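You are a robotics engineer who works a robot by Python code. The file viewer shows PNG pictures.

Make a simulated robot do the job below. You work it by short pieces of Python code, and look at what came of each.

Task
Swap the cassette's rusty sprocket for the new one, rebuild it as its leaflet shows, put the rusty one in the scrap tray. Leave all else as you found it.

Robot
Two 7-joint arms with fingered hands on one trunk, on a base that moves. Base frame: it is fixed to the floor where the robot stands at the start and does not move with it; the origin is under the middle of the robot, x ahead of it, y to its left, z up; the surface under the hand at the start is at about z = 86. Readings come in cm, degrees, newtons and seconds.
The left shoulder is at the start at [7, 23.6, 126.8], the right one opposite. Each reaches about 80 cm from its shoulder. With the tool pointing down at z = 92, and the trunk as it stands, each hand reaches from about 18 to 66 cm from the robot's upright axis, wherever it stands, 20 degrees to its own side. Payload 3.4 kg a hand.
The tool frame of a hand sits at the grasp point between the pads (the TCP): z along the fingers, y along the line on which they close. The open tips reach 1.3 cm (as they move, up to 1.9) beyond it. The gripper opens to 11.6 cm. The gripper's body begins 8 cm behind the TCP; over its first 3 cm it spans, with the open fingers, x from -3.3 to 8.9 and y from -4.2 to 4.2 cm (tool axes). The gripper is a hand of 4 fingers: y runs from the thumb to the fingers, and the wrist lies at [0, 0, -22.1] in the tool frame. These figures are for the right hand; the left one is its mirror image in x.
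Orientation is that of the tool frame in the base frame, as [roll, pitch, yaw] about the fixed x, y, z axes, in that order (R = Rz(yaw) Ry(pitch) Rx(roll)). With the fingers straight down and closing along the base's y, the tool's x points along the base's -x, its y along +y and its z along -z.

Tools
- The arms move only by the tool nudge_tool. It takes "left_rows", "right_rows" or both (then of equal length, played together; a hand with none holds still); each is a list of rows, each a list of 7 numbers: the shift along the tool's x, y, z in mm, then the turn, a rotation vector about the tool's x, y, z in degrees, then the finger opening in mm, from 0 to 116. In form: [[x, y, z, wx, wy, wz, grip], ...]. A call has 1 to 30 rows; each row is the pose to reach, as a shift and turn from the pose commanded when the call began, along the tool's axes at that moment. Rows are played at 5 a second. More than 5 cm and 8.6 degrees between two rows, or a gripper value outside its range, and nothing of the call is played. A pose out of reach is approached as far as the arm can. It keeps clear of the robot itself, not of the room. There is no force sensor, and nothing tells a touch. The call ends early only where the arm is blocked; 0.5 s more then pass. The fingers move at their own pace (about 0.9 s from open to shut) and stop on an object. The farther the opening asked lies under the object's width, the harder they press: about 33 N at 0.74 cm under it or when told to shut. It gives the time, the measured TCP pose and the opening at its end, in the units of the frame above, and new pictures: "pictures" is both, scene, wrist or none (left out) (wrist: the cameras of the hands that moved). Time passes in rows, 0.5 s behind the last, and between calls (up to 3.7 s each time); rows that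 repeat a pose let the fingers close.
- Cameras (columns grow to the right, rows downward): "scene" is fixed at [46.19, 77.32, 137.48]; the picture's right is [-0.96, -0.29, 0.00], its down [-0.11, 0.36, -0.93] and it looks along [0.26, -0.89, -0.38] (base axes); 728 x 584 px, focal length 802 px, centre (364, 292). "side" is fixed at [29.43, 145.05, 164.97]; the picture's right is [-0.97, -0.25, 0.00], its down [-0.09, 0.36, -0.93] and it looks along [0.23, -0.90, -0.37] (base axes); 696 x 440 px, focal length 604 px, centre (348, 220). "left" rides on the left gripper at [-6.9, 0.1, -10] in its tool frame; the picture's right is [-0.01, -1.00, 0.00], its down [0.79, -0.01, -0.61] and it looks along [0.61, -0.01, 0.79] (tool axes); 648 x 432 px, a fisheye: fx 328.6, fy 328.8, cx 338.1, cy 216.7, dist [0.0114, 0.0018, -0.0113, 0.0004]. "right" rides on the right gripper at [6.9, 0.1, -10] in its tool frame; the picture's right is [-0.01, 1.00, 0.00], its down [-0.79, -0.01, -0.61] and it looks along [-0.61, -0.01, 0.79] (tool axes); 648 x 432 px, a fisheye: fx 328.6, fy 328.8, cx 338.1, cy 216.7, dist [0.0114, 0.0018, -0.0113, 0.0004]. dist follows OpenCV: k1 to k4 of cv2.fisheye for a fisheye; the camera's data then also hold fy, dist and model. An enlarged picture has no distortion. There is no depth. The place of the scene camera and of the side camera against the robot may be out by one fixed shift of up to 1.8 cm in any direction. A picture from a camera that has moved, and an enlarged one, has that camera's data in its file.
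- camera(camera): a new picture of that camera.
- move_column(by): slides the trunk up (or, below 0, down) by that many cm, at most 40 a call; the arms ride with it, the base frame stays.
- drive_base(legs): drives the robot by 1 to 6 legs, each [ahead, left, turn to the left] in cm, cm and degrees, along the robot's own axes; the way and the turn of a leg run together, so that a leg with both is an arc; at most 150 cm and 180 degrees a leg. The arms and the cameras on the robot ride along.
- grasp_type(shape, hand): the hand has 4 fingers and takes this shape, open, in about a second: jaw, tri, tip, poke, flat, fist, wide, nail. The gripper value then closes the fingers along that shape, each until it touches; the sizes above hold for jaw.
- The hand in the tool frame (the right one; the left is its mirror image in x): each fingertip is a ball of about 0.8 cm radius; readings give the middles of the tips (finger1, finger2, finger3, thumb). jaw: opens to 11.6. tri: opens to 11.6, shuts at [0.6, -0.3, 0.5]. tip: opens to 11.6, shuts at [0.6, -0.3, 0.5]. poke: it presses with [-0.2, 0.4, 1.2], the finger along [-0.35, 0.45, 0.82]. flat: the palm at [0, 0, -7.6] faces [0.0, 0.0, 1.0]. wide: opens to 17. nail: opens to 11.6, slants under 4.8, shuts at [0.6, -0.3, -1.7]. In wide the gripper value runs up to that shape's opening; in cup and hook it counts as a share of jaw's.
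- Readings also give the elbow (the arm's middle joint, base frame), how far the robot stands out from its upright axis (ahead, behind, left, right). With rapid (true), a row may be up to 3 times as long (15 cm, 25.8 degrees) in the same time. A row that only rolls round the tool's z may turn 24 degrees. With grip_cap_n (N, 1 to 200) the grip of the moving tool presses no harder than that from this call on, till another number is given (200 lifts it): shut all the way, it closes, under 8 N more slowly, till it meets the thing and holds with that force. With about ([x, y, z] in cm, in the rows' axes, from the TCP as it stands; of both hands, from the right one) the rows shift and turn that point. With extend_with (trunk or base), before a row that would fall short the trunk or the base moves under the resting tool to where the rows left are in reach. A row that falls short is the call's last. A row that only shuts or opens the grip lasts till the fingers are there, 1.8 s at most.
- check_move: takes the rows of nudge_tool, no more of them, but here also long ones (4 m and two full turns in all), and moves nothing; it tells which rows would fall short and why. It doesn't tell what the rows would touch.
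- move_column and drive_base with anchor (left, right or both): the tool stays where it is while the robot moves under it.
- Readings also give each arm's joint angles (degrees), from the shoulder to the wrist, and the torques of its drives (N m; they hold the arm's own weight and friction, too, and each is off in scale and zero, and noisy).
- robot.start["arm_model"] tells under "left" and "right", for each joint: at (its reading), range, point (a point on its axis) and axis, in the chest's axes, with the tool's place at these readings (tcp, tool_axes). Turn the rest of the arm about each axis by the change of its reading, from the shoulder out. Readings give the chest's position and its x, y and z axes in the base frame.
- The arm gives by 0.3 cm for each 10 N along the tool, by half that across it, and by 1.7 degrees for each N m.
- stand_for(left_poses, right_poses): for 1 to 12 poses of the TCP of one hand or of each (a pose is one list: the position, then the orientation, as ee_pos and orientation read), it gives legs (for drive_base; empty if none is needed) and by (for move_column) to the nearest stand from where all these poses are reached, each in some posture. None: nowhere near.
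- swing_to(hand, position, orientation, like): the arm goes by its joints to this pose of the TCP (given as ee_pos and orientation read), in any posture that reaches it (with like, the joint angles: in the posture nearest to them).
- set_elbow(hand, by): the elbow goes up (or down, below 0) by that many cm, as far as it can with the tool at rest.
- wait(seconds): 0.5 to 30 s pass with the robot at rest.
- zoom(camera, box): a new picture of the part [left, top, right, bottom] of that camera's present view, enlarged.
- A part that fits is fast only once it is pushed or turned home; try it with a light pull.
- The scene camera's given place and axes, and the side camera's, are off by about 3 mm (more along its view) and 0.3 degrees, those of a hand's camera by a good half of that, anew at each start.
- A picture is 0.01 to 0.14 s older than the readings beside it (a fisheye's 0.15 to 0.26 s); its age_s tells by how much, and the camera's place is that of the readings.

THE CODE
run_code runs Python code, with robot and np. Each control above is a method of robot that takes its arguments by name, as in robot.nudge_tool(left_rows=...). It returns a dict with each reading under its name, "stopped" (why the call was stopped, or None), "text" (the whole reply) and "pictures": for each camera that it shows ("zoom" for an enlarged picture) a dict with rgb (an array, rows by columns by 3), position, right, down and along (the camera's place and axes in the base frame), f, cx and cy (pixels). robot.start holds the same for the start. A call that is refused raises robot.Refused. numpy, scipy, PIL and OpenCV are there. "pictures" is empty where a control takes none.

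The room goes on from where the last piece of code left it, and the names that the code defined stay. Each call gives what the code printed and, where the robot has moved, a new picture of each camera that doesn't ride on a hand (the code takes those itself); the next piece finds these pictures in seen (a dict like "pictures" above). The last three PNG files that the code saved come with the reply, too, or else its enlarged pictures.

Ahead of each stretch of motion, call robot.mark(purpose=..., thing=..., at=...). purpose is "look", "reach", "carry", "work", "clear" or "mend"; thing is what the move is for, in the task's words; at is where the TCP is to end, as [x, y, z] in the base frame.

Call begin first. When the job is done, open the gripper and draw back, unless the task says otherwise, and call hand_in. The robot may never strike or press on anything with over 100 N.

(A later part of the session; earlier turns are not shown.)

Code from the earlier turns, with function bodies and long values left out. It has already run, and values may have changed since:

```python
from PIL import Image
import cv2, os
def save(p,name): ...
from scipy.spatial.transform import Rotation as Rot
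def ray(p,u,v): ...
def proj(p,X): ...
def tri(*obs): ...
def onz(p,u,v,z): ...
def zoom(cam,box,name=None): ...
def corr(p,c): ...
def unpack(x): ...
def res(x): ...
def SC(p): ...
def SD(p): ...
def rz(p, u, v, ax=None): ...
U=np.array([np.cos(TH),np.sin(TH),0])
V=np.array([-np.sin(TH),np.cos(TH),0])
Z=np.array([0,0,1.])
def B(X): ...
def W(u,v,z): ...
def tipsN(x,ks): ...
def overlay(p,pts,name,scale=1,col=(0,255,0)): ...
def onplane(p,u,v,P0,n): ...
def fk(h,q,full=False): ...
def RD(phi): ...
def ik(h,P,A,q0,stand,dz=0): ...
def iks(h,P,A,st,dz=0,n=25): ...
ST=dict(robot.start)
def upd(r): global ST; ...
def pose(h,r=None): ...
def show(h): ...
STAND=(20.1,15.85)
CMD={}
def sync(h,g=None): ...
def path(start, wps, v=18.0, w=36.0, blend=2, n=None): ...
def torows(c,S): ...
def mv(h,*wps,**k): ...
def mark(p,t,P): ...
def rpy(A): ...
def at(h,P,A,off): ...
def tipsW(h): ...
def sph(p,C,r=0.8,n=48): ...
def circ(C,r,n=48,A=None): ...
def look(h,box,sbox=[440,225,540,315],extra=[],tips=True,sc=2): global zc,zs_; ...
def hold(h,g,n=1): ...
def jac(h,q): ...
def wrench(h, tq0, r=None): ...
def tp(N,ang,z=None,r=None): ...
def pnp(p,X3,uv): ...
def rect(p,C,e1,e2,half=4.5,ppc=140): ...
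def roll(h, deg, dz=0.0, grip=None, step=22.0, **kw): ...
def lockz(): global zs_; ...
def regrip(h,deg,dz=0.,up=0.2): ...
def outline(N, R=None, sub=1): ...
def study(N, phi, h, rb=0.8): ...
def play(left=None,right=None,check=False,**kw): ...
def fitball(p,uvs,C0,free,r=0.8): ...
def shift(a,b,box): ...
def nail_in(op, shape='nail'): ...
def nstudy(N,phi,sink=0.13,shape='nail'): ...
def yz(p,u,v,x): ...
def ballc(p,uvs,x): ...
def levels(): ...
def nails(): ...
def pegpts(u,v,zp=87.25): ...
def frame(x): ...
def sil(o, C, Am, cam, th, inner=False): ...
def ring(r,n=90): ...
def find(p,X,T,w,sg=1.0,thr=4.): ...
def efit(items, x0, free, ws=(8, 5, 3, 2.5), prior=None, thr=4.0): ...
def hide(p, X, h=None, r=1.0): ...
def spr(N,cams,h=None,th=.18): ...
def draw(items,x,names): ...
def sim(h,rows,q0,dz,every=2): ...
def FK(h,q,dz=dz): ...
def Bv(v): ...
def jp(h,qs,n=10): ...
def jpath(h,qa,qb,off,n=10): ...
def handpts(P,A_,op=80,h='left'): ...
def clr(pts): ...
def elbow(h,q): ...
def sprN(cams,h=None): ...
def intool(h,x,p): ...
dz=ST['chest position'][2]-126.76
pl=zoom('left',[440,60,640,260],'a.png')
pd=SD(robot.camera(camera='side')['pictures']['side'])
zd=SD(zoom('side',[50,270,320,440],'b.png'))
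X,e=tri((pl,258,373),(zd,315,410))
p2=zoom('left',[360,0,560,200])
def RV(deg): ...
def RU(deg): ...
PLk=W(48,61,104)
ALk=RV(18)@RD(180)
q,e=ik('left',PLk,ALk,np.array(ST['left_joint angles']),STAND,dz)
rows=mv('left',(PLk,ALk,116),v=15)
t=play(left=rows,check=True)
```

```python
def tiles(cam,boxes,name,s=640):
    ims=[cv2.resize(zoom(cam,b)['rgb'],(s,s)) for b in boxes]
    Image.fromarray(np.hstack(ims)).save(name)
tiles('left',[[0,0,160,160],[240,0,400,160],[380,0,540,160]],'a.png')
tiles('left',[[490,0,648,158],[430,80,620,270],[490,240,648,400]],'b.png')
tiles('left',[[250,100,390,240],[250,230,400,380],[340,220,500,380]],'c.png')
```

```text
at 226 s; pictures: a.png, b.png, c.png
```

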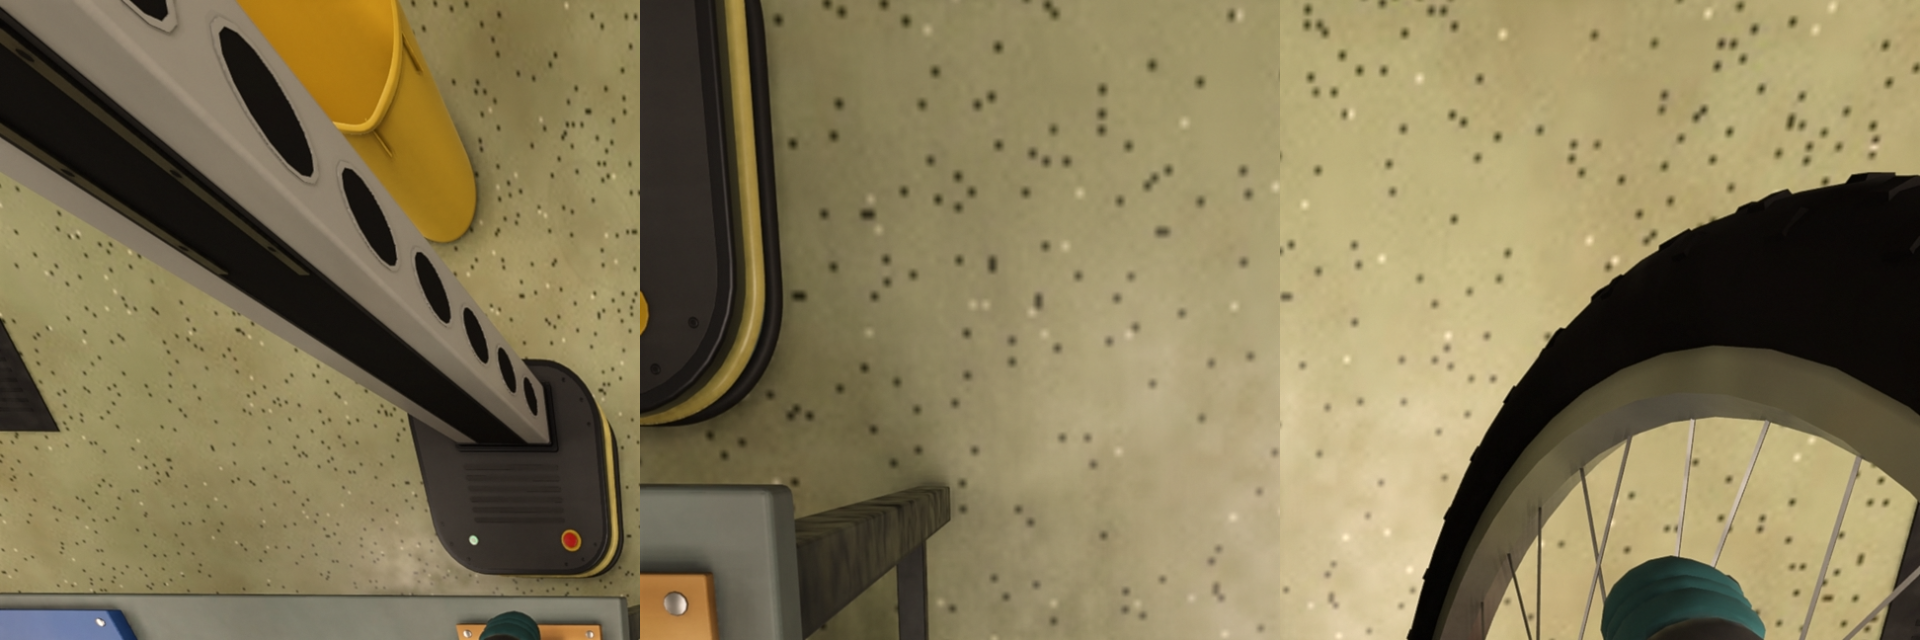

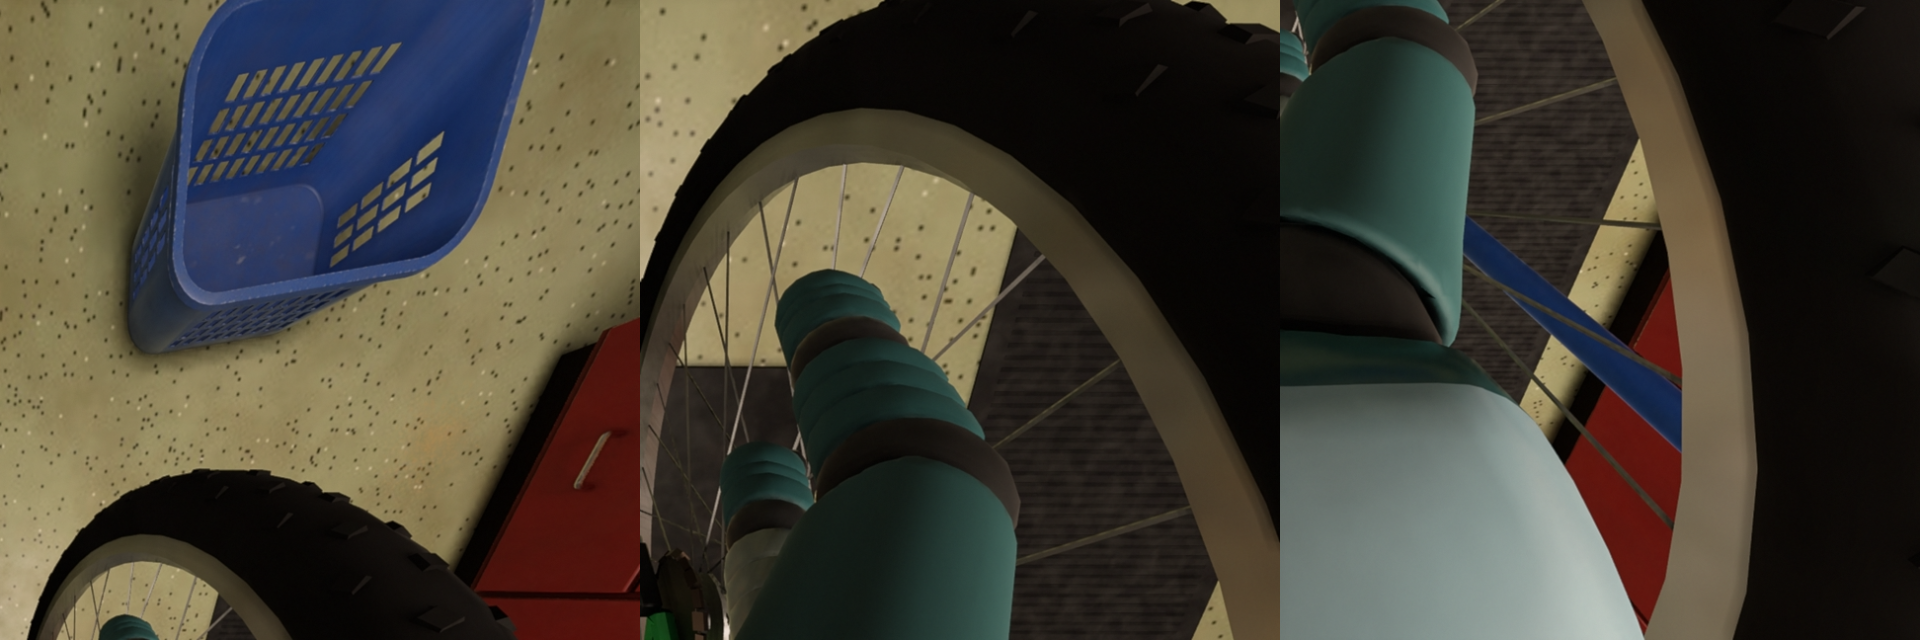

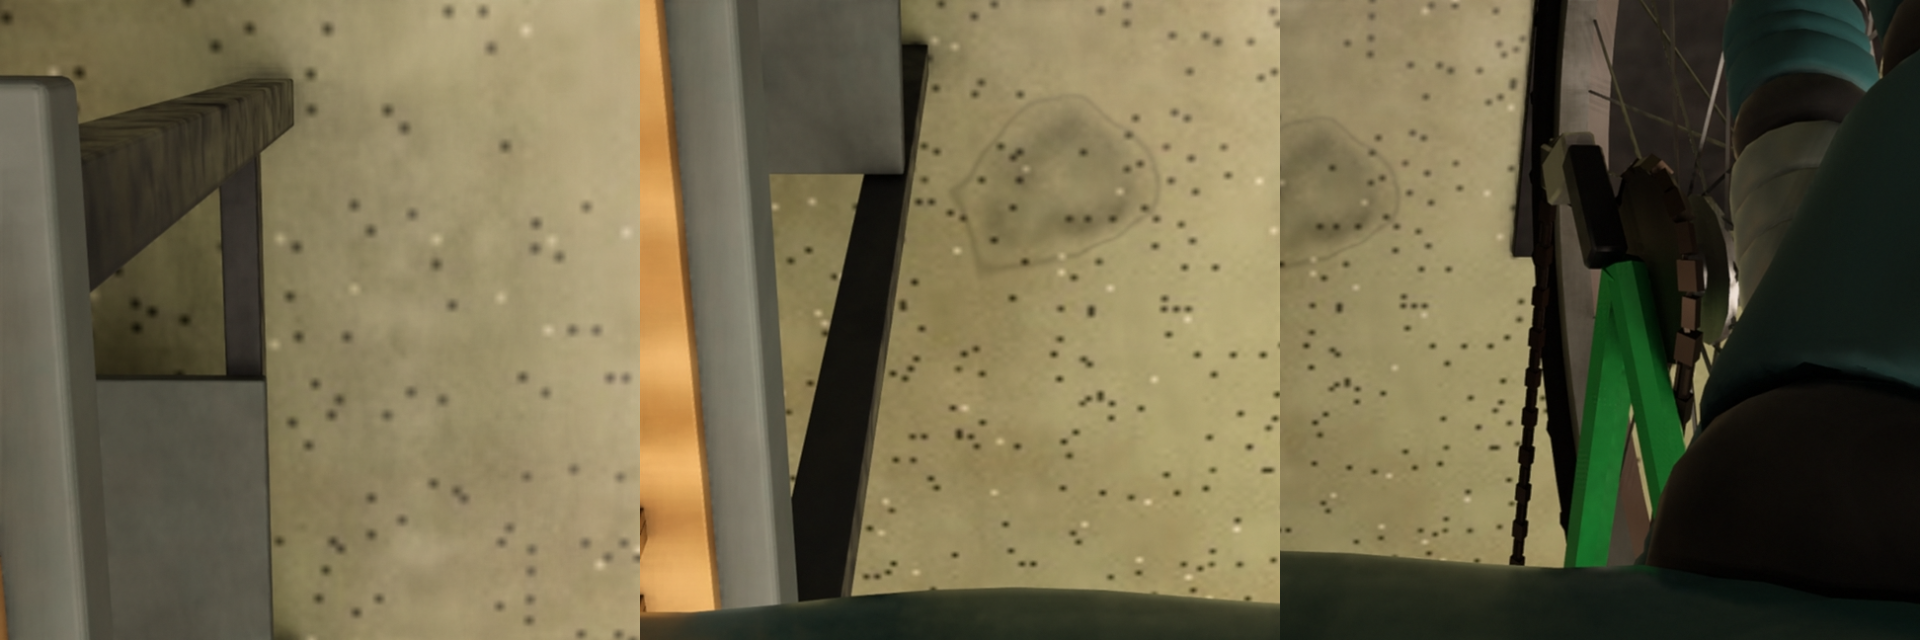

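```python
PLk=W(37,61,62);ALk=RV(5)@RD(180)
rows=mv('left',(W(39,62,90),RV(12)@RD(180),116),(PLk,ALk,116),v=18)
q=np.array(ST['left_joint angles'])
for P,A_,g in rows[1::3]:
    q,e=ik('left',P,A_,q,STAND,dz);print(B(P).round(0),q.round(0),round(e,2),elbow('left',q).round(0))
t=play(left=rows,check=True);print(t[:250])
if t.startswith('every'):
    mark('look','new sprocket',PLk)
    r=play(left=rows)
    c=robot.camera(camera='left')['pictures']['left'];Image.fromarray(cv2.resize(c['rgb'],None,fx=2,fy=2,interpolation=cv2.INTER_CUBIC)).save('a.png')
```

```text
[ 45.  61. 100.] [ 11. 113. -44. 120. 101. -68. -76.] 0.0 [ 27.  65. 139.]
[40. 62. 91.] [  5. 111. -58. 121.  88. -46. -72.] 0.0 [ 28.  66. 138.]
[38. 62. 81.] [  0.  93. -63. 108.  72. -40. -65.] 0.0 [ 28.  67. 129.]
[38. 61. 71.] [ -1.  74. -65.  88.  64. -34. -67.] 0.0 [ 28.  65. 120.]
[37. 61. 62.] [  1.  56. -67.  62.  68. -27. -80.] 0.0 [ 28.  61. 113.]
every row is in reach
left fingertips at the last pose, as now bent (base frame): [[48.4, 43.0, 61.7], [52.0, 42.0, 61.3], [55.6, 54.7, 61.3], [51.9, 55.7, 61.8]]
left t 231.4 bench [36.977 60.975 62.   ] rot vs down [  -8.     -0.01 -179.67] grip 11.47 jaw q [0.4, 55.7, -65.6, 63.0, 67.5, -27.4, -79.9] elbow [ 28.  61. 113.]
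   tips [[-1.87, 6.62, 0.49], [1.9, 6.57, 0.44], [1.9, -6.67, 0.52], [-1.89, -6.58, 0.36]] tq [2.09, 8.65, 1.43, -1.11, -0.06, -0.27, -0.02]
   err(bench) [-0.023 -0.025 -0.   ] [0.03 0.1  0.15]
at 232 s; pictures: scene, side, a.png
```

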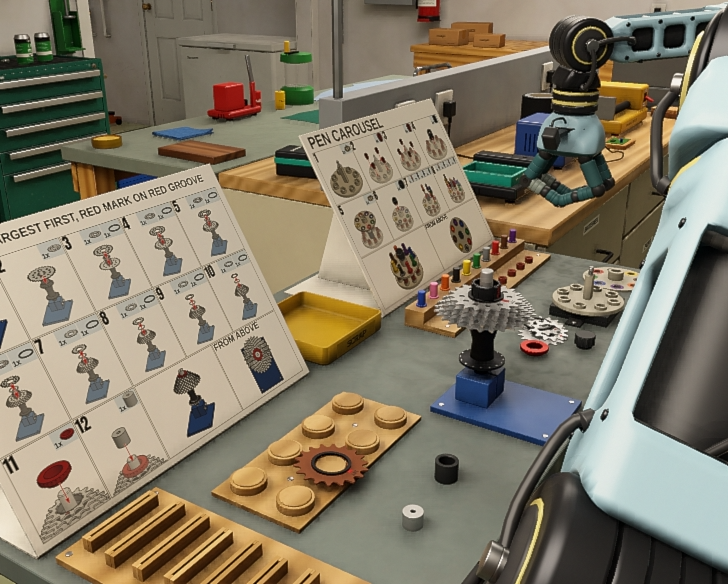

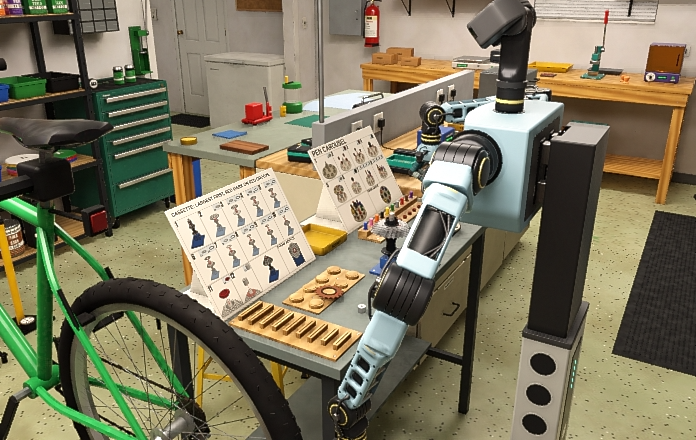

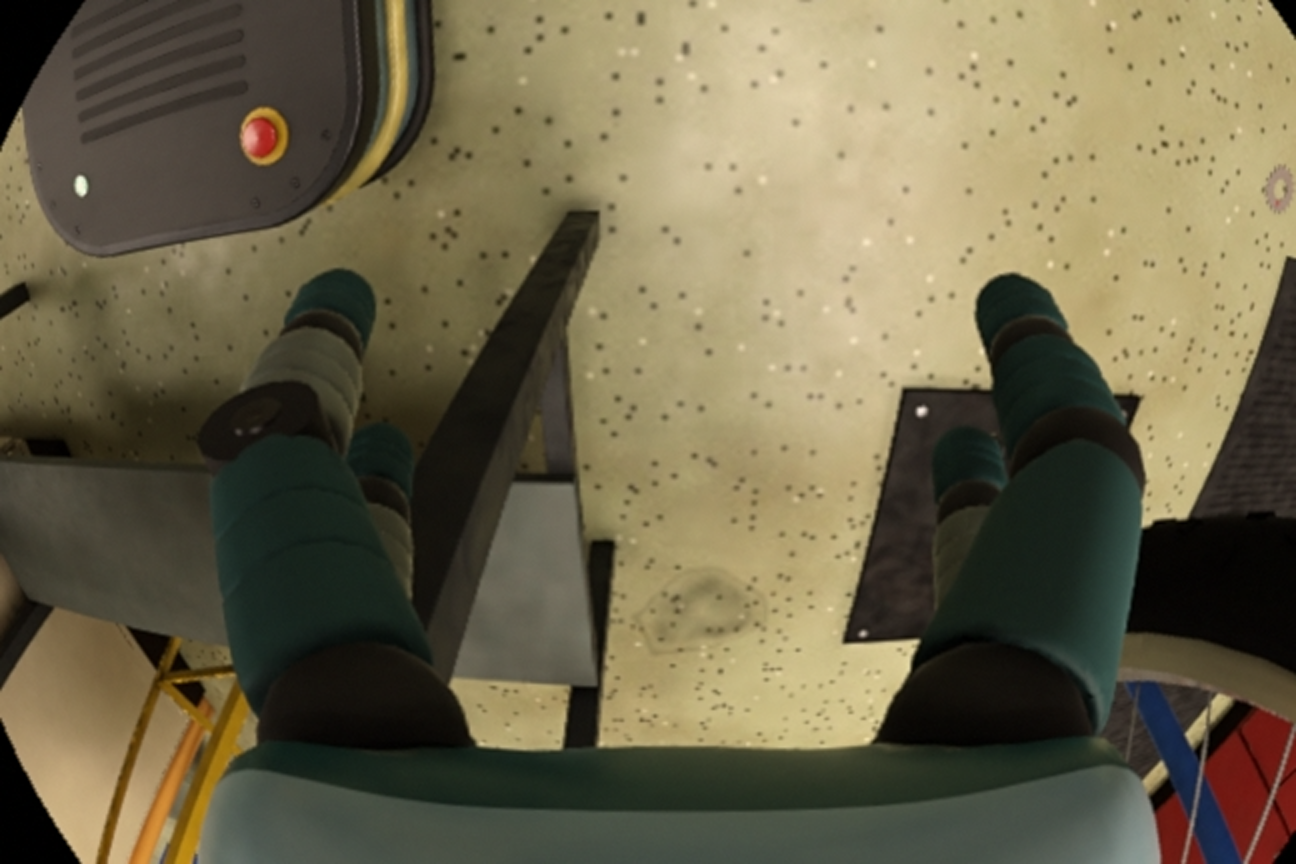

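```python
pf=zoom('left',[615,70,648,120],'a.png');pw=zoom('left',[440,0,648,208],'b.png');pw2=zoom('left',[560,0,648,432],'c.png')
print(pf['rgb'].shape,pw2['rgb'].shape)
```

```text
(648, 648, 3) (648, 648, 3)
at 234 s; pictures: a.png, b.png, c.png
```

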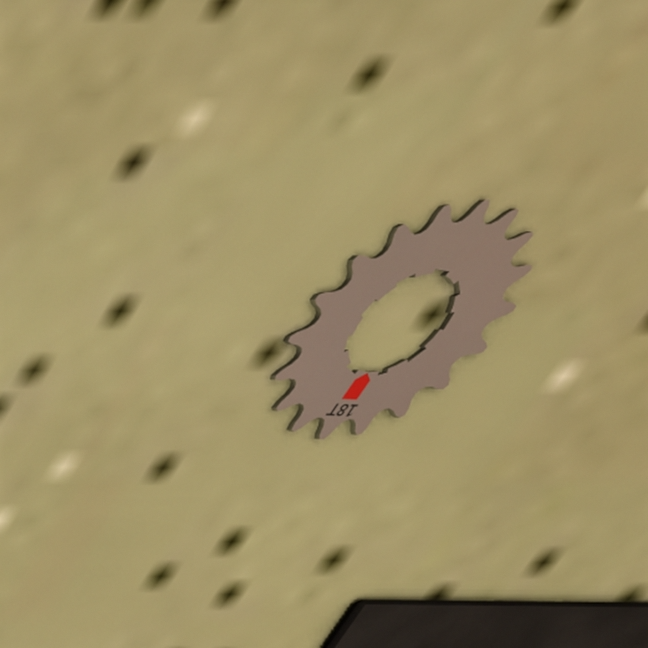

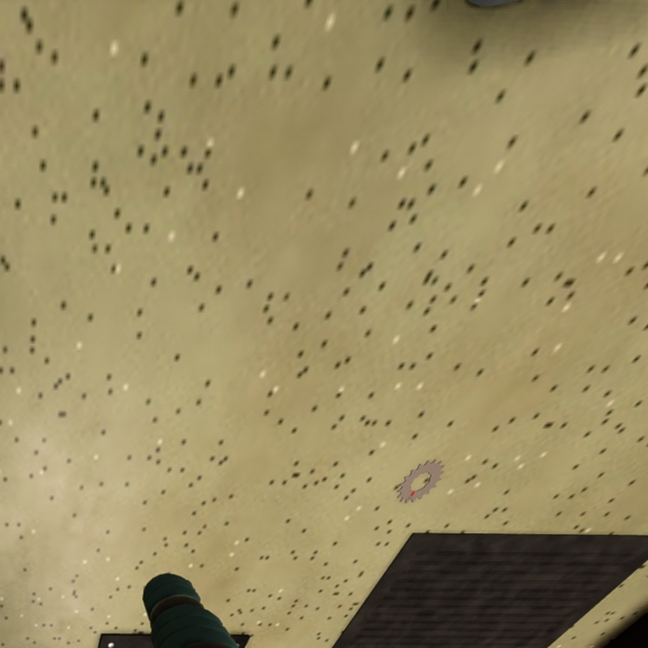

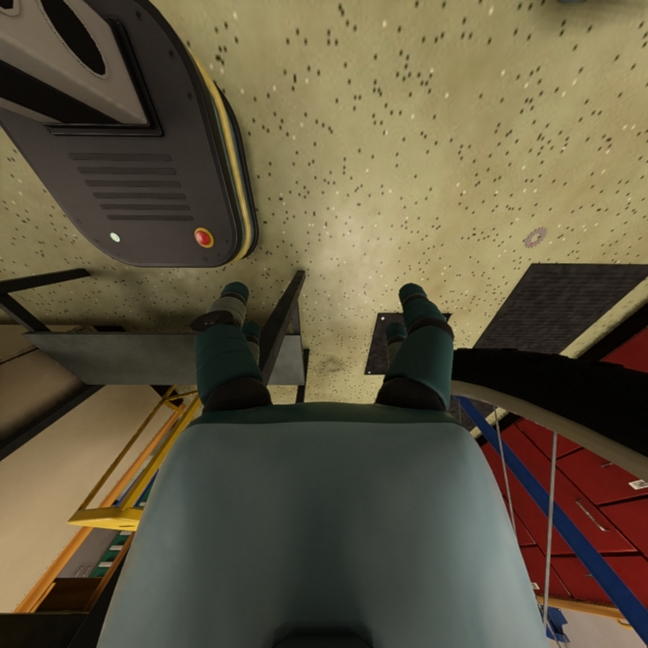

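```python
c0=B(onz(pf,403,320,0.18));m0=B(onz(pf,357,387,0.18));yaw0=np.degrees(np.arctan2(*(m0-c0)[[1,0]]))-180;print(c0,yaw0)
xf,q=efit(spr(18,[pf]),[c0[0],c0[1],0.18,yaw0,0,0],(0,1,3),ws=(10,6,4,3));print(xf.round(2),q)
pb=zoom('left',[540,0,648,30],'a.png');pb2=zoom('left',[400,0,648,10],'b.png')
print('mat corner',B(onz(pf,358,601,0.5)))
pcab=zoom('left',[630,0,648,300],'c.png')
```

```text
[ 33.511 149.465   0.18 ] -181.60371543431984
[  33.63  149.51    0.18 -182.12    0.      0.  ] (297, 0.92, 0.25)
mat corner [ 43.391 154.837   0.5  ]
at 237 s; pictures: a.png, b.png, c.png
```

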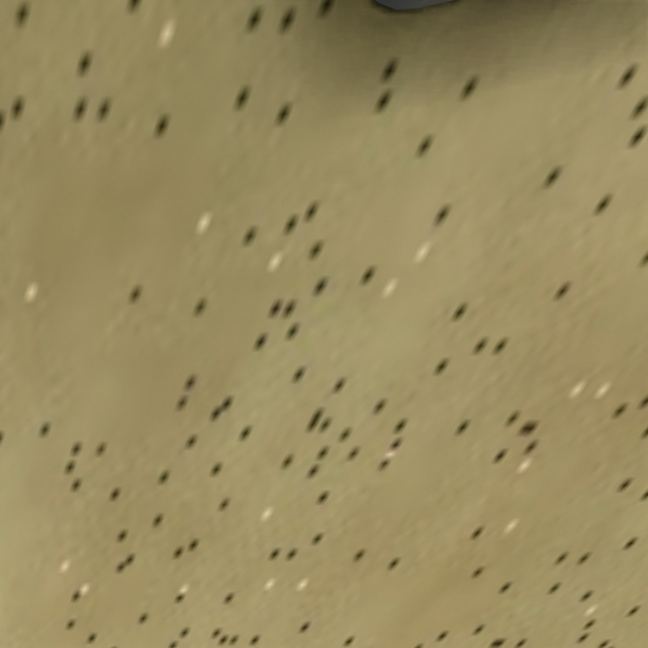

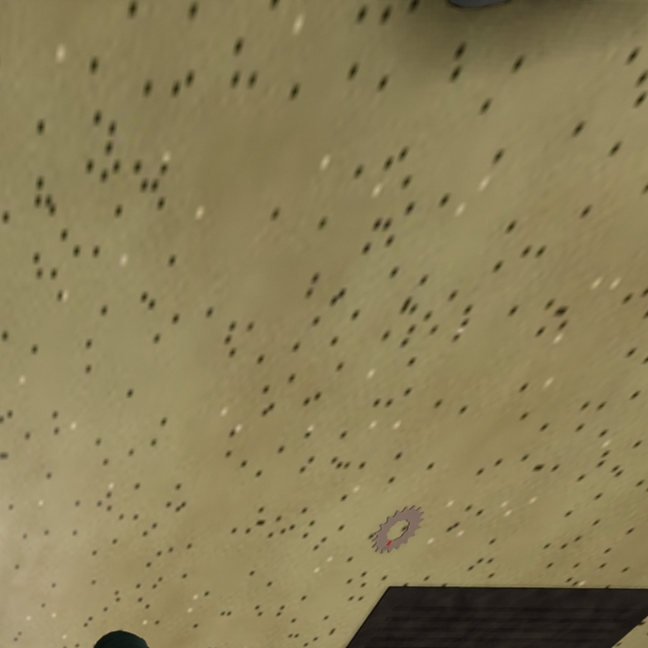

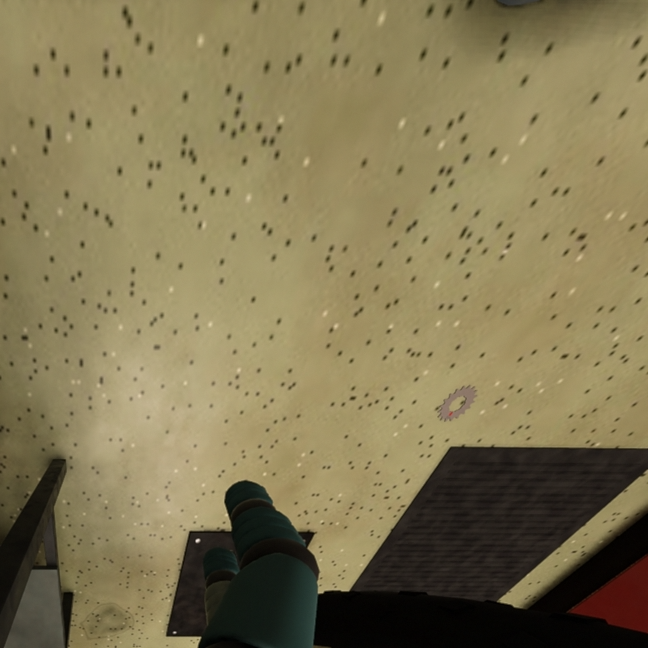

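```python
print('basket foot',[B(onz(pb,u,v,0)).round(0) for u,v in[(378,2),(400,10),(450,2)]])
pr=zoom('right',[0,0,200,200],'a.png')
pl=zoom('left',[0,0,260,260],'b.png')
pl2=zoom('left',[200,0,648,432],'c.png')
```

```text
basket foot [array([-16., 118.,   0.]), array([-16., 120.,   0.]), array([-16., 123.,   0.])]
at 240 s; pictures: a.png, b.png, c.png
```

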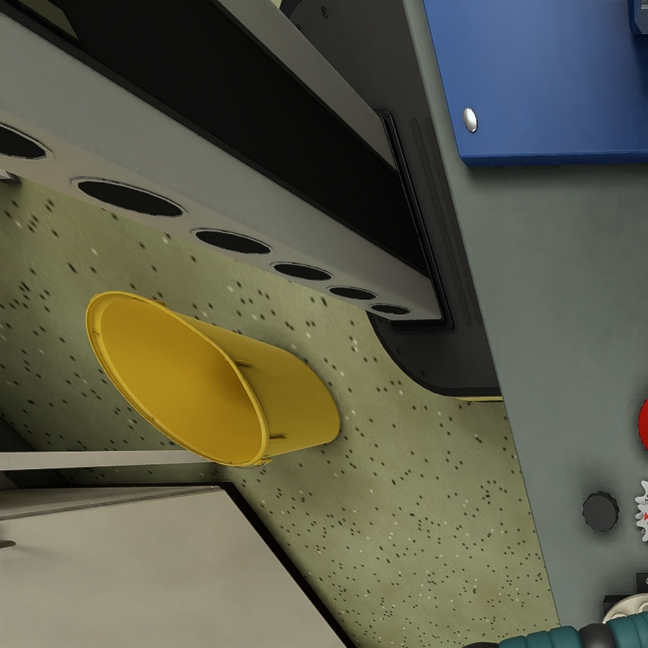

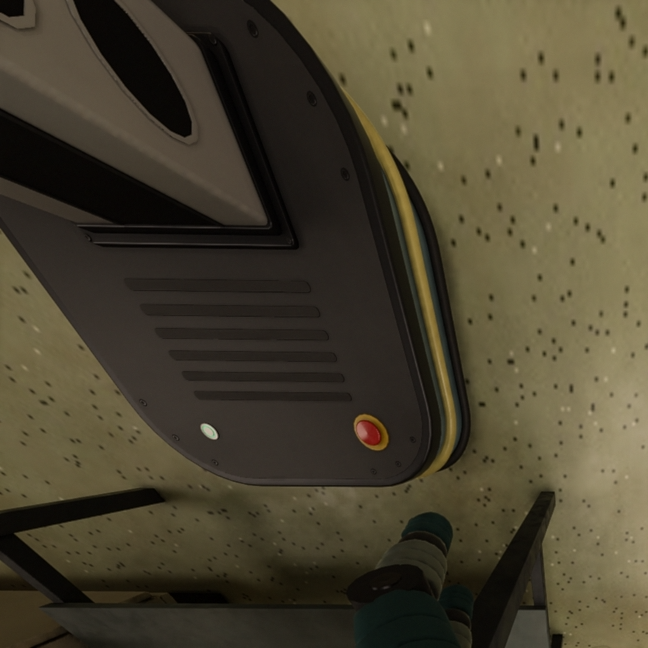

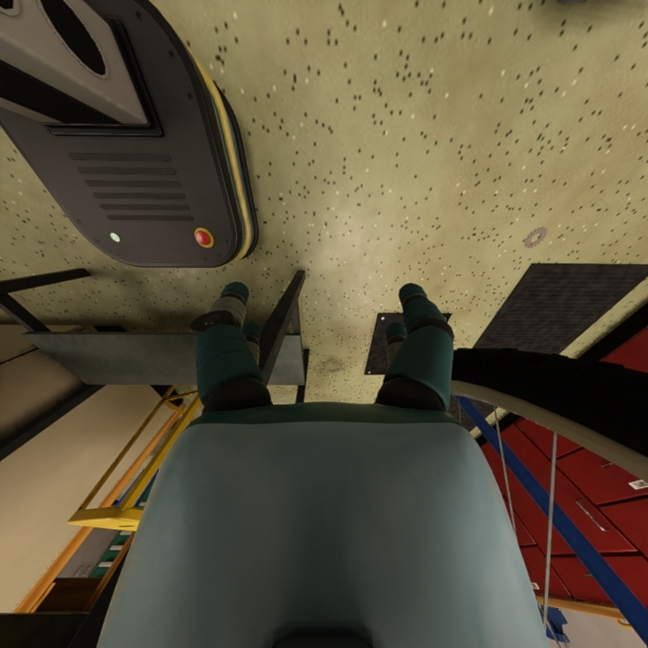

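```python
print('bin foot',[B(onz(pr,u,v,0)).round(0) for u,v in[(341,425),(300,360),(325,443)]])
for z in(0,10,20,25): print('base z',z,[B(onz(pl,u,v,z)).round(0)[:2] for u,v in[(468,420),(445,260),(400,165),(330,487),(230,482),(140,410)]])
print('leg',B(onz(pl,555,492,0)),'cabinet',[B(onz(pl2,u,v,0)).round(0) for u,v in[(646,290),(575,355)]])
Pf=W(33.6,149.5,1.2)
for phi in(0,-90):
    r_=robot.stand_for(left_poses=[list(map(float,np.r_[Pf,rpy(RD(phi))])),list(map(float,np.r_[Pf+10*Z,rpy(RD(phi))]))]);print(r_['text'][:300])
```

```text
bin foot [array([-38., -11.,   0.]), array([-40.,   3.,   0.]), array([-45., -15.,   0.])]
base z 0 [array([32., 34.]), array([ 8., 35.]), array([-2., 31.]), array([47., -4.]), array([ 46., -29.]), array([ 31., -38.])]
base z 10 [array([32., 38.]), array([11., 39.]), array([ 3., 35.]), array([45.,  5.]), array([ 44., -16.]), array([ 31., -24.])]
base z 20 [array([32., 41.]), array([15., 42.]), array([ 7., 39.]), array([43., 14.]), array([42., -4.]), array([ 31., -11.])]
base z 25 [array([32., 43.]), array([16., 44.]), array([10., 41.]), array([42., 18.]), array([41.,  2.]), array([31., -4.])]
leg [47.887 52.535  0.   ] cabinet [array([ 56., 222.,   0.]), array([100., 227.,   0.])]
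legs: [[0.0, 75.0, 0.0]]
by: -80.0
legs: [[0.0, 75.0, 0.0]]
by: -80.0
at 242 s; pictures: scene, side
```

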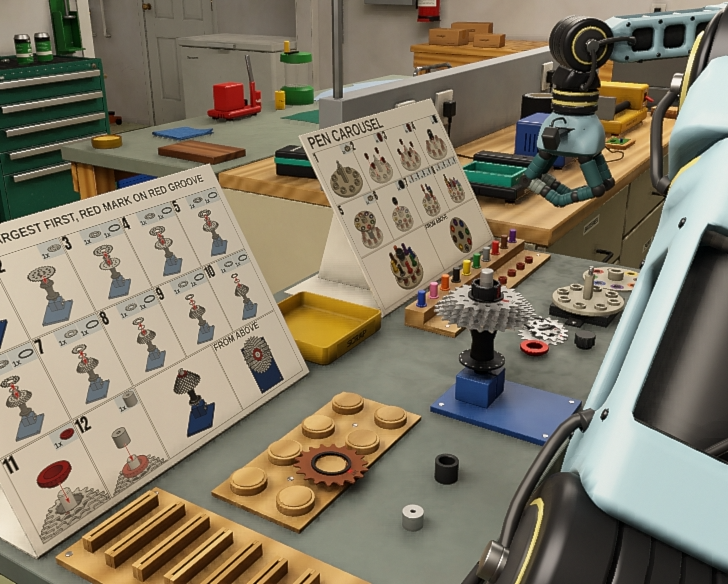

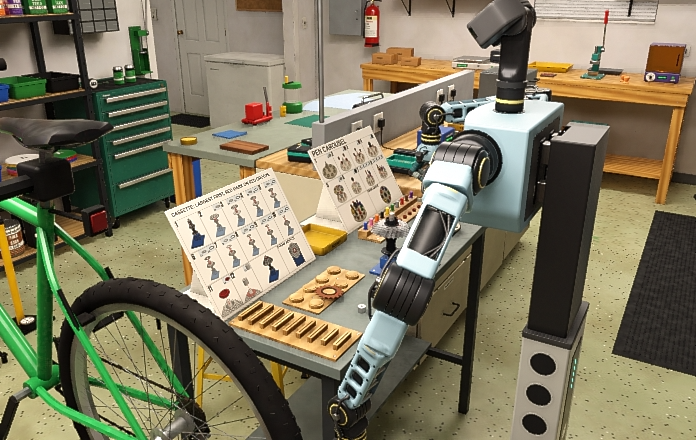

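```python
def both(a,b):
    n=max(len(a),len(b));return a+[a[-1]]*(n-len(a)),b+[b[-1]]*(n-len(b))
PTl=W(32,64,88);PTr=W(33,-25,88)
rl=mv('left',(W(33,63.5,68),RD(225),100),(W(32,64,78),RD(295),80),(PTl,RD(360),70),v=15,w=40)
rr=mv('right',(W(44,-23,104),RD(-70),30),(W(35,-25,99),RD(-50),50),(PTr,RD(-40),60),v=15,n=len(rl))
print(len(rl),len(rr))
for h,rows in(('left',rl),('right',rr)):
    q=np.array(ST[h+'_joint angles'])
    for P,A_,g in rows[3::4]+rows[-1:]:
        q,e=ik(h,P,A_,q,STAND,dz);print(h,B(P).round(0),q.round(0),round(e,2),elbow(h,q).round(0))
rl,rr=both(rl,rr);t=play(left=rl,right=rr,check=True);print(t[:400])
```

```text
24 24
left [35. 63. 66.] [-11.  66. -59.  76.  62. -22. -46.] 0.0 [ 26.  63. 117.]
left [33. 64. 70.] [-27.  75. -47.  88.  53. -19.  -3.] 0.0 [ 25.  65. 121.]
left [32. 64. 74.] [-35.  87. -45.  99.  43. -15.  46.] 0.0 [ 27.  67. 126.]
left [32. 64. 79.] [-19.  99. -64. 109.  33. -12.  92.] 0.0 [ 29.  67. 131.]
left [32. 64. 84.] [ -5. 108. -77. 118.  40. -12. 118.] 0.0 [ 28.  66. 136.]
left [32. 64. 88.] [ -0. 117. -80. 124.  52. -11. 133.] 0.0 [ 27.  65. 140.]
left [32. 64. 88.] [ -0. 117. -80. 124.  52. -11. 133.] 0.0 [ 27.  65. 140.]
right [ 52. -21. 104.] [  82.   99.  -91.  133.  -95.   83. -154.] 0.0 [ 25. -35. 130.]
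right [ 46. -22. 104.] [  81.  115.  -92.  142.  -96.   81. -169.] 0.0 [ 18. -34. 132.]
right [ 41. -24. 102.] [  -5.  139.  -46.  144.  -90.   25. -172.] 3.25 [ 30. -27. 150.]
right [ 35. -25.  99.] [ -17.  147.  -60.  144. -164.   -1. -121.] 1.99 [ 35. -25. 150.]
right [ 34. -25.  93.] [ -18.  132.  -61.  143. -164.   14. -132.] 0.0 [ 33. -30. 146.]
right [ 33. -25.  88.] [ -21.  117.  -61.  136. -164.   21. -142.] 0.0 [ 32. -33. 139.]
right [ 33. -25.  88.] [ -21.  117.  -61.  136. -164.   21. -142.] 0.0 [ 32. -33. 139.]
right hand would fall short: row 10, 11, 12, 13, 14, 15, 16, 17, 18, 19, 20, 21, 22, 23, 24 (row 10: joint 4, 7 at its end (1 is at the shoulder); short by 1.6 cm and 3.0 degrees; another posture of the arm reaches the last pose; with extend_with the robot looks for a place from which the rows are in reach)
left fingertips at the last pose, as now bent (base frame): [[51.6, 58.9, 87.5], [47.9, 59.
at 244 s; pictures: scene, side
```

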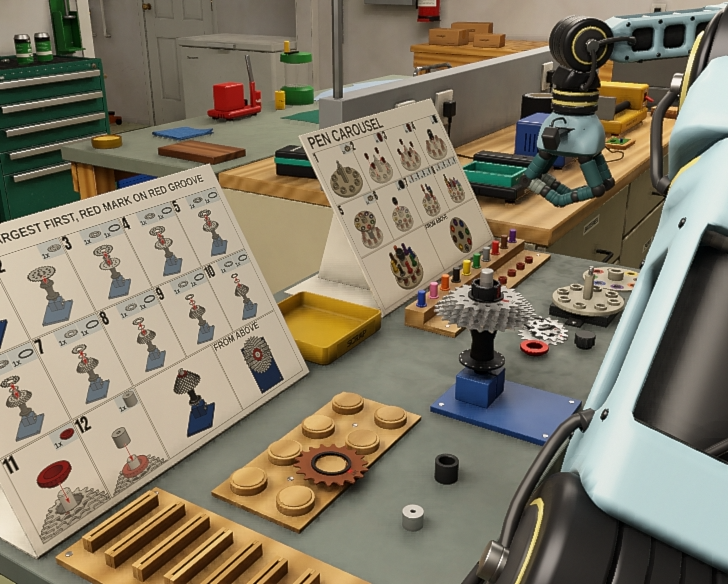

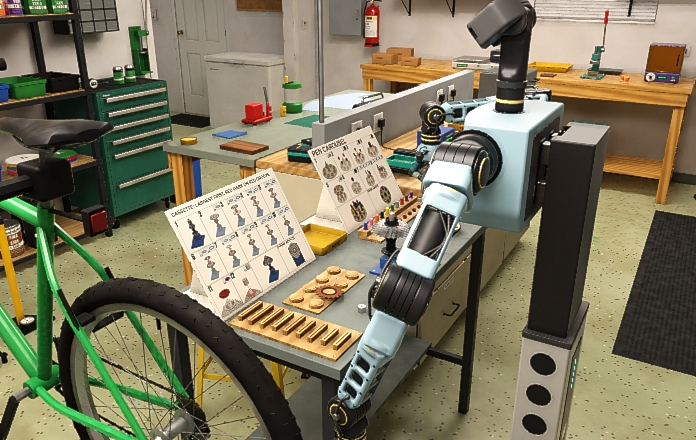

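```python
PTl=W(33,64,80);PTr=W(41,-36,103)
rl=mv('left',(W(33.5,63.5,66),RD(225),100),(W(33,64,72),RD(295),80),(PTl,RD(360),70),v=15,w=40)
rr=mv('right',(PTr,RD(-20),60),v=15,n=len(rl))
for h,rows in(('left',rl),('right',rr)):
    q=np.array(ST[h+'_joint angles'])
    for P,A_,g in rows[3::5]+rows[-1:]:
        q,e=ik(h,P,A_,q,STAND,dz);print(h,B(P).round(0),q.round(0),round(e,2),elbow(h,q).round(0))
rl,rr=both(rl,rr);t=play(left=rl,right=rr,check=True);print(t[:200])
if t.startswith('every'):
    mark('mend','new sprocket',W(33.6,149.5,1.3))
    r=play(left=rl,right=rr);print(ST['stands out'])
```

```text
left [35. 63. 64.] [-10.  63. -59.  71.  65. -22. -50.] 0.0 [ 26.  63. 115.]
left [33. 64. 68.] [-25.  70. -46.  82.  57. -20.  -4.] 0.0 [ 24.  64. 119.]
left [33. 64. 71.] [-39.  76. -33.  91.  55. -21.  40.] 0.0 [ 24.  66. 122.]
left [33. 64. 76.] [-66.  53.  15. 101.  54. -43.  55.] 0.0 [ 14.  62. 121.]
left [33. 64. 80.] [-66.  37.  30. 110.  51. -59.  79.] 0.0 [  9.  57. 119.]
left [33. 64. 80.] [-66.  37.  30. 110.  51. -59.  79.] 0.0 [  9.  57. 119.]
right [ 55. -22. 105.] [  83.   95.  -90.  127.  -94.   84. -159.] 0.0 [ 28. -35. 130.]
right [ 51. -25. 104.] [  26.  110.  -44.  133.  -90.   67. -172.] 2.61 [ 26. -34. 138.]
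right [ 48. -29. 104.] [ -14.  147.  -41.  140.  -99.   14. -172.] 6.32 [ 34. -24. 151.]
right [ 44. -33. 103.] [ -21.  147.  -55.  124. -164.  -19. -133.] 4.63 [ 36. -25. 150.]
right [ 41. -36. 103.] [ -20.  147.  -61.  121. -164.  -23. -151.] 2.99 [ 36. -25. 150.]
right [ 41. -36. 103.] [ -20.  147.  -61.  121. -164.  -23. -151.] 2.99 [ 36. -25. 150.]
right hand would fall short: row 8, 9, 10, 11, 12, 13, 14, 15, 16, 17, 18, 19, 20, 21, 22, 23, 24 (row 8: joint 7 at its end (1 is at the shoulder); short by 0.9 cm and 3.0 degrees; another posture of
at 246 s; pictures: scene, side
```

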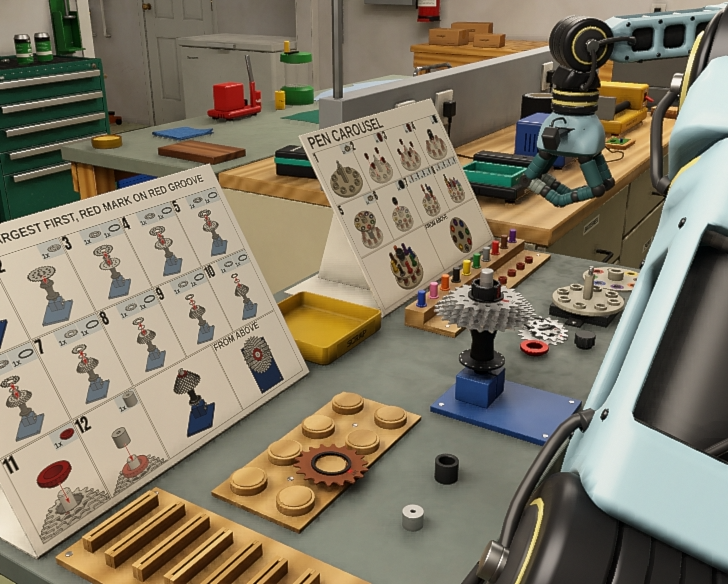

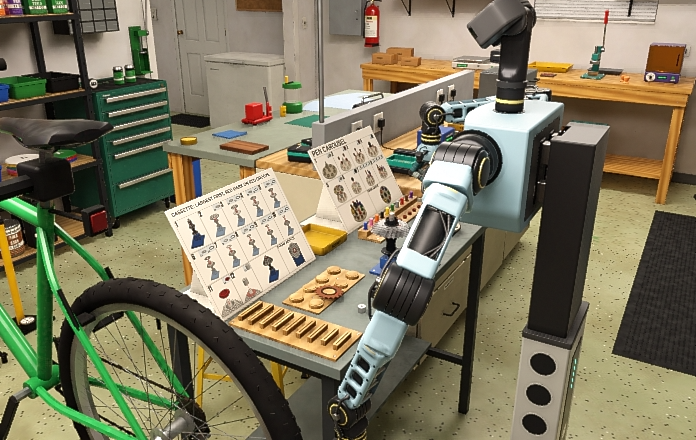

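```python
rr=mv('right',(PTr,RD(-125),60),v=15,n=len(rl))
q=np.array(ST['right_joint angles'])
for P,A_,g in rr[3::5]+rr[-1:]:
    q,e=ik('right',P,A_,q,STAND,dz);print(B(P).round(0),q.round(0),round(e,2),elbow('right',q).round(0))
rl,rr=both(rl,rr);t=play(left=rl,right=rr,check=True);print(t[:200])
if t.startswith('every'):
    mark('mend','new sprocket',W(33.6,149.5,1.3))
    r=play(left=rl,right=rr);print(ST['stands out'])
```

```text
[ 55. -22. 105.] [  83.   95.  -90.  127.  -94.   84. -143.] 0.0 [ 28. -35. 130.]
[ 51. -25. 104.] [  82.  105.  -92.  129.  -94.   82. -143.] 0.0 [ 22. -35. 131.]
[ 48. -29. 104.] [  82.  115.  -93.  129.  -94.   80. -145.] 0.0 [ 18. -34. 131.]
[ 44. -33. 103.] [  81.  124.  -94.  128.  -93.   78. -147.] 0.0 [ 14. -32. 132.]
[ 41. -36. 103.] [  81.  130.  -96.  125.  -93.   77. -150.] 0.0 [ 12. -31. 132.]
[ 41. -36. 103.] [  81.  130.  -96.  125.  -93.   77. -150.] 0.0 [ 12. -31. 132.]
every row is in reach
left fingertips at the last pose, as now bent (base frame): [[52.6, 58.7, 79.5], [48.9, 59.7, 79.5], [45.4, 47.0, 79.5], [49.0, 45.9, 79.6]]
right fingertips at the last pose, as
left t 254.2 bench [33.059 63.902 80.1  ] rot vs down [ 0.3  -0.1  -0.25] grip 7.02 jaw q [-30.2, 103.2, -53.1, 111.4, 29.8, -11.8, 158.3] elbow [ 30.  67. 132.]
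   tips [[-1.85, 4.36, 0.48], [1.85, 4.33, 0.49], [1.93, -4.23, 0.54], [-1.93, -4.3, 0.58]] tq [1.02, 9.2, 0.66, -0.62, -0.07, -0.18, -0.04]
   err(bench) [ 0.059 -0.098  0.1  ] [ 0.26 -0.18 -0.25]
right t 254.2 bench [ 41.039 -35.985 102.95 ] rot vs down [   0.22   -0.16 -124.95] grip 5.98 nail q [83.9, 130.4, -96.2, 125.1, -93.1, 78.7, -150.1] elbow [ 11. -30. 131.]
   tips [[1.9, 3.84, -0.71], [-1.91, 3.83, -0.62], [-1.85, -3.79, -0.7], [1.87, -3.81, -0.52]] tq [-1.02, 0.43, 6.06, -0.17, 0.11, -0.01, 0.01]
   err(bench) [ 0.039  0.015 -0.05 ] [-0.09 -0.2   0.05]
[28.8, 26.3, 56.8, 58.5]
at 254 s; pictures: scene, side
```

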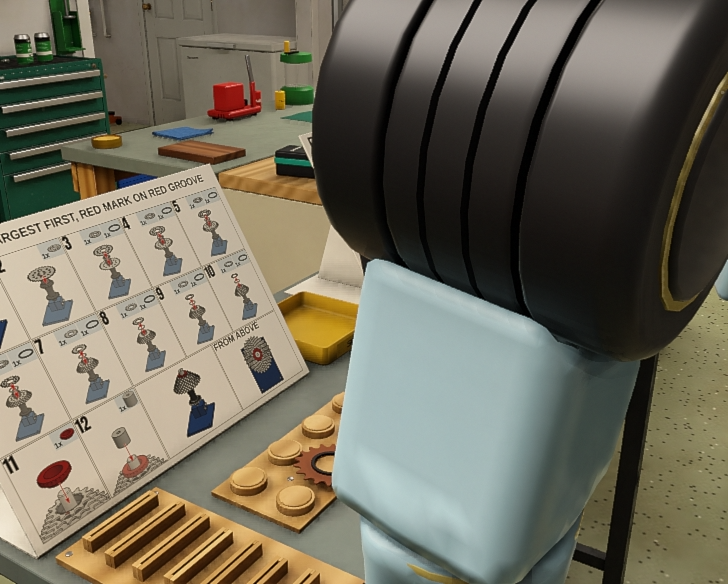

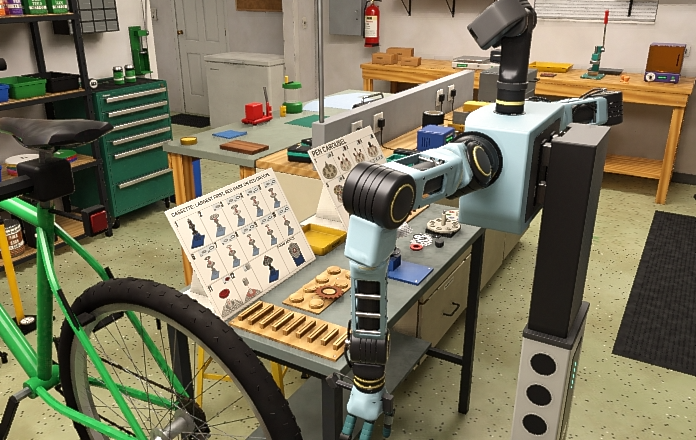

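```python
HOME=np.array(ST['robot x, y, heading']);print(HOME)
def base():
    x,y,h=ST['robot x, y, heading'];b=B(np.array([x,y,0.]));return b[0],b[1],h
def rebase(old,new_,dzc):
    # carry the commanded poses along with the base and trunk
    Rz=Rot.from_euler('z',new_[2]-old[2],degrees=True).as_matrix()
    for h in CMD:
        CMD[h][0]=Rz@(CMD[h][0]-np.r_[old[:2],0])+np.r_[new_[:2],dzc];CMD[h][1]=Rz@CMD[h][1]
r=upd(robot.drive_base(legs=[[-13,3,0],[0,50,0],[3,21,0]]))
rebase(HOME,np.array(ST['robot x, y, heading']),0)
print(base(),r['text'][:200]);show('left');print(B(CMD['left'][0]))
c=robot.camera(camera='left')['pictures']['left'];Image.fromarray(cv2.resize(c['rgb'],None,fx=2,fy=2,interpolation=cv2.INTER_CUBIC)).save('a.png')
```

```text
[ 23.65   9.96 -15.4 ]
(np.float64(10.048100417232812), np.float64(89.561933197119), -15.4) t: 260.0
left_ee_pos: [59.34, 126.66, 79.93]
left_orientation: [-179.8, 0.0, 164.3]
left_grip_width: 7.02
left_shape: jaw
left_fingertips: [[-1.85, 4.36, 0.48], [1.85, 4.33, 0.49], [1.93, -4.23, 0.54]
left t 260.0 bench [ 23.213 137.932  79.93 ] rot vs down [-0.2   0.   -0.15] grip 7.02 jaw q [-31.4, 103.3, -52.1, 111.1, 31.1, -11.2, 157.3] elbow [ 20. 141. 132.]
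   tips [[-1.85, 4.36, 0.48], [1.85, 4.33, 0.49], [1.93, -4.23, 0.54], [-1.93, -4.3, 0.58]] tq [0.86, 9.45, 0.35, -1.02, -0.03, -0.09, -0.01]
[ 22.934 137.626  80.   ]
at 260 s; pictures: scene, side, a.png
```

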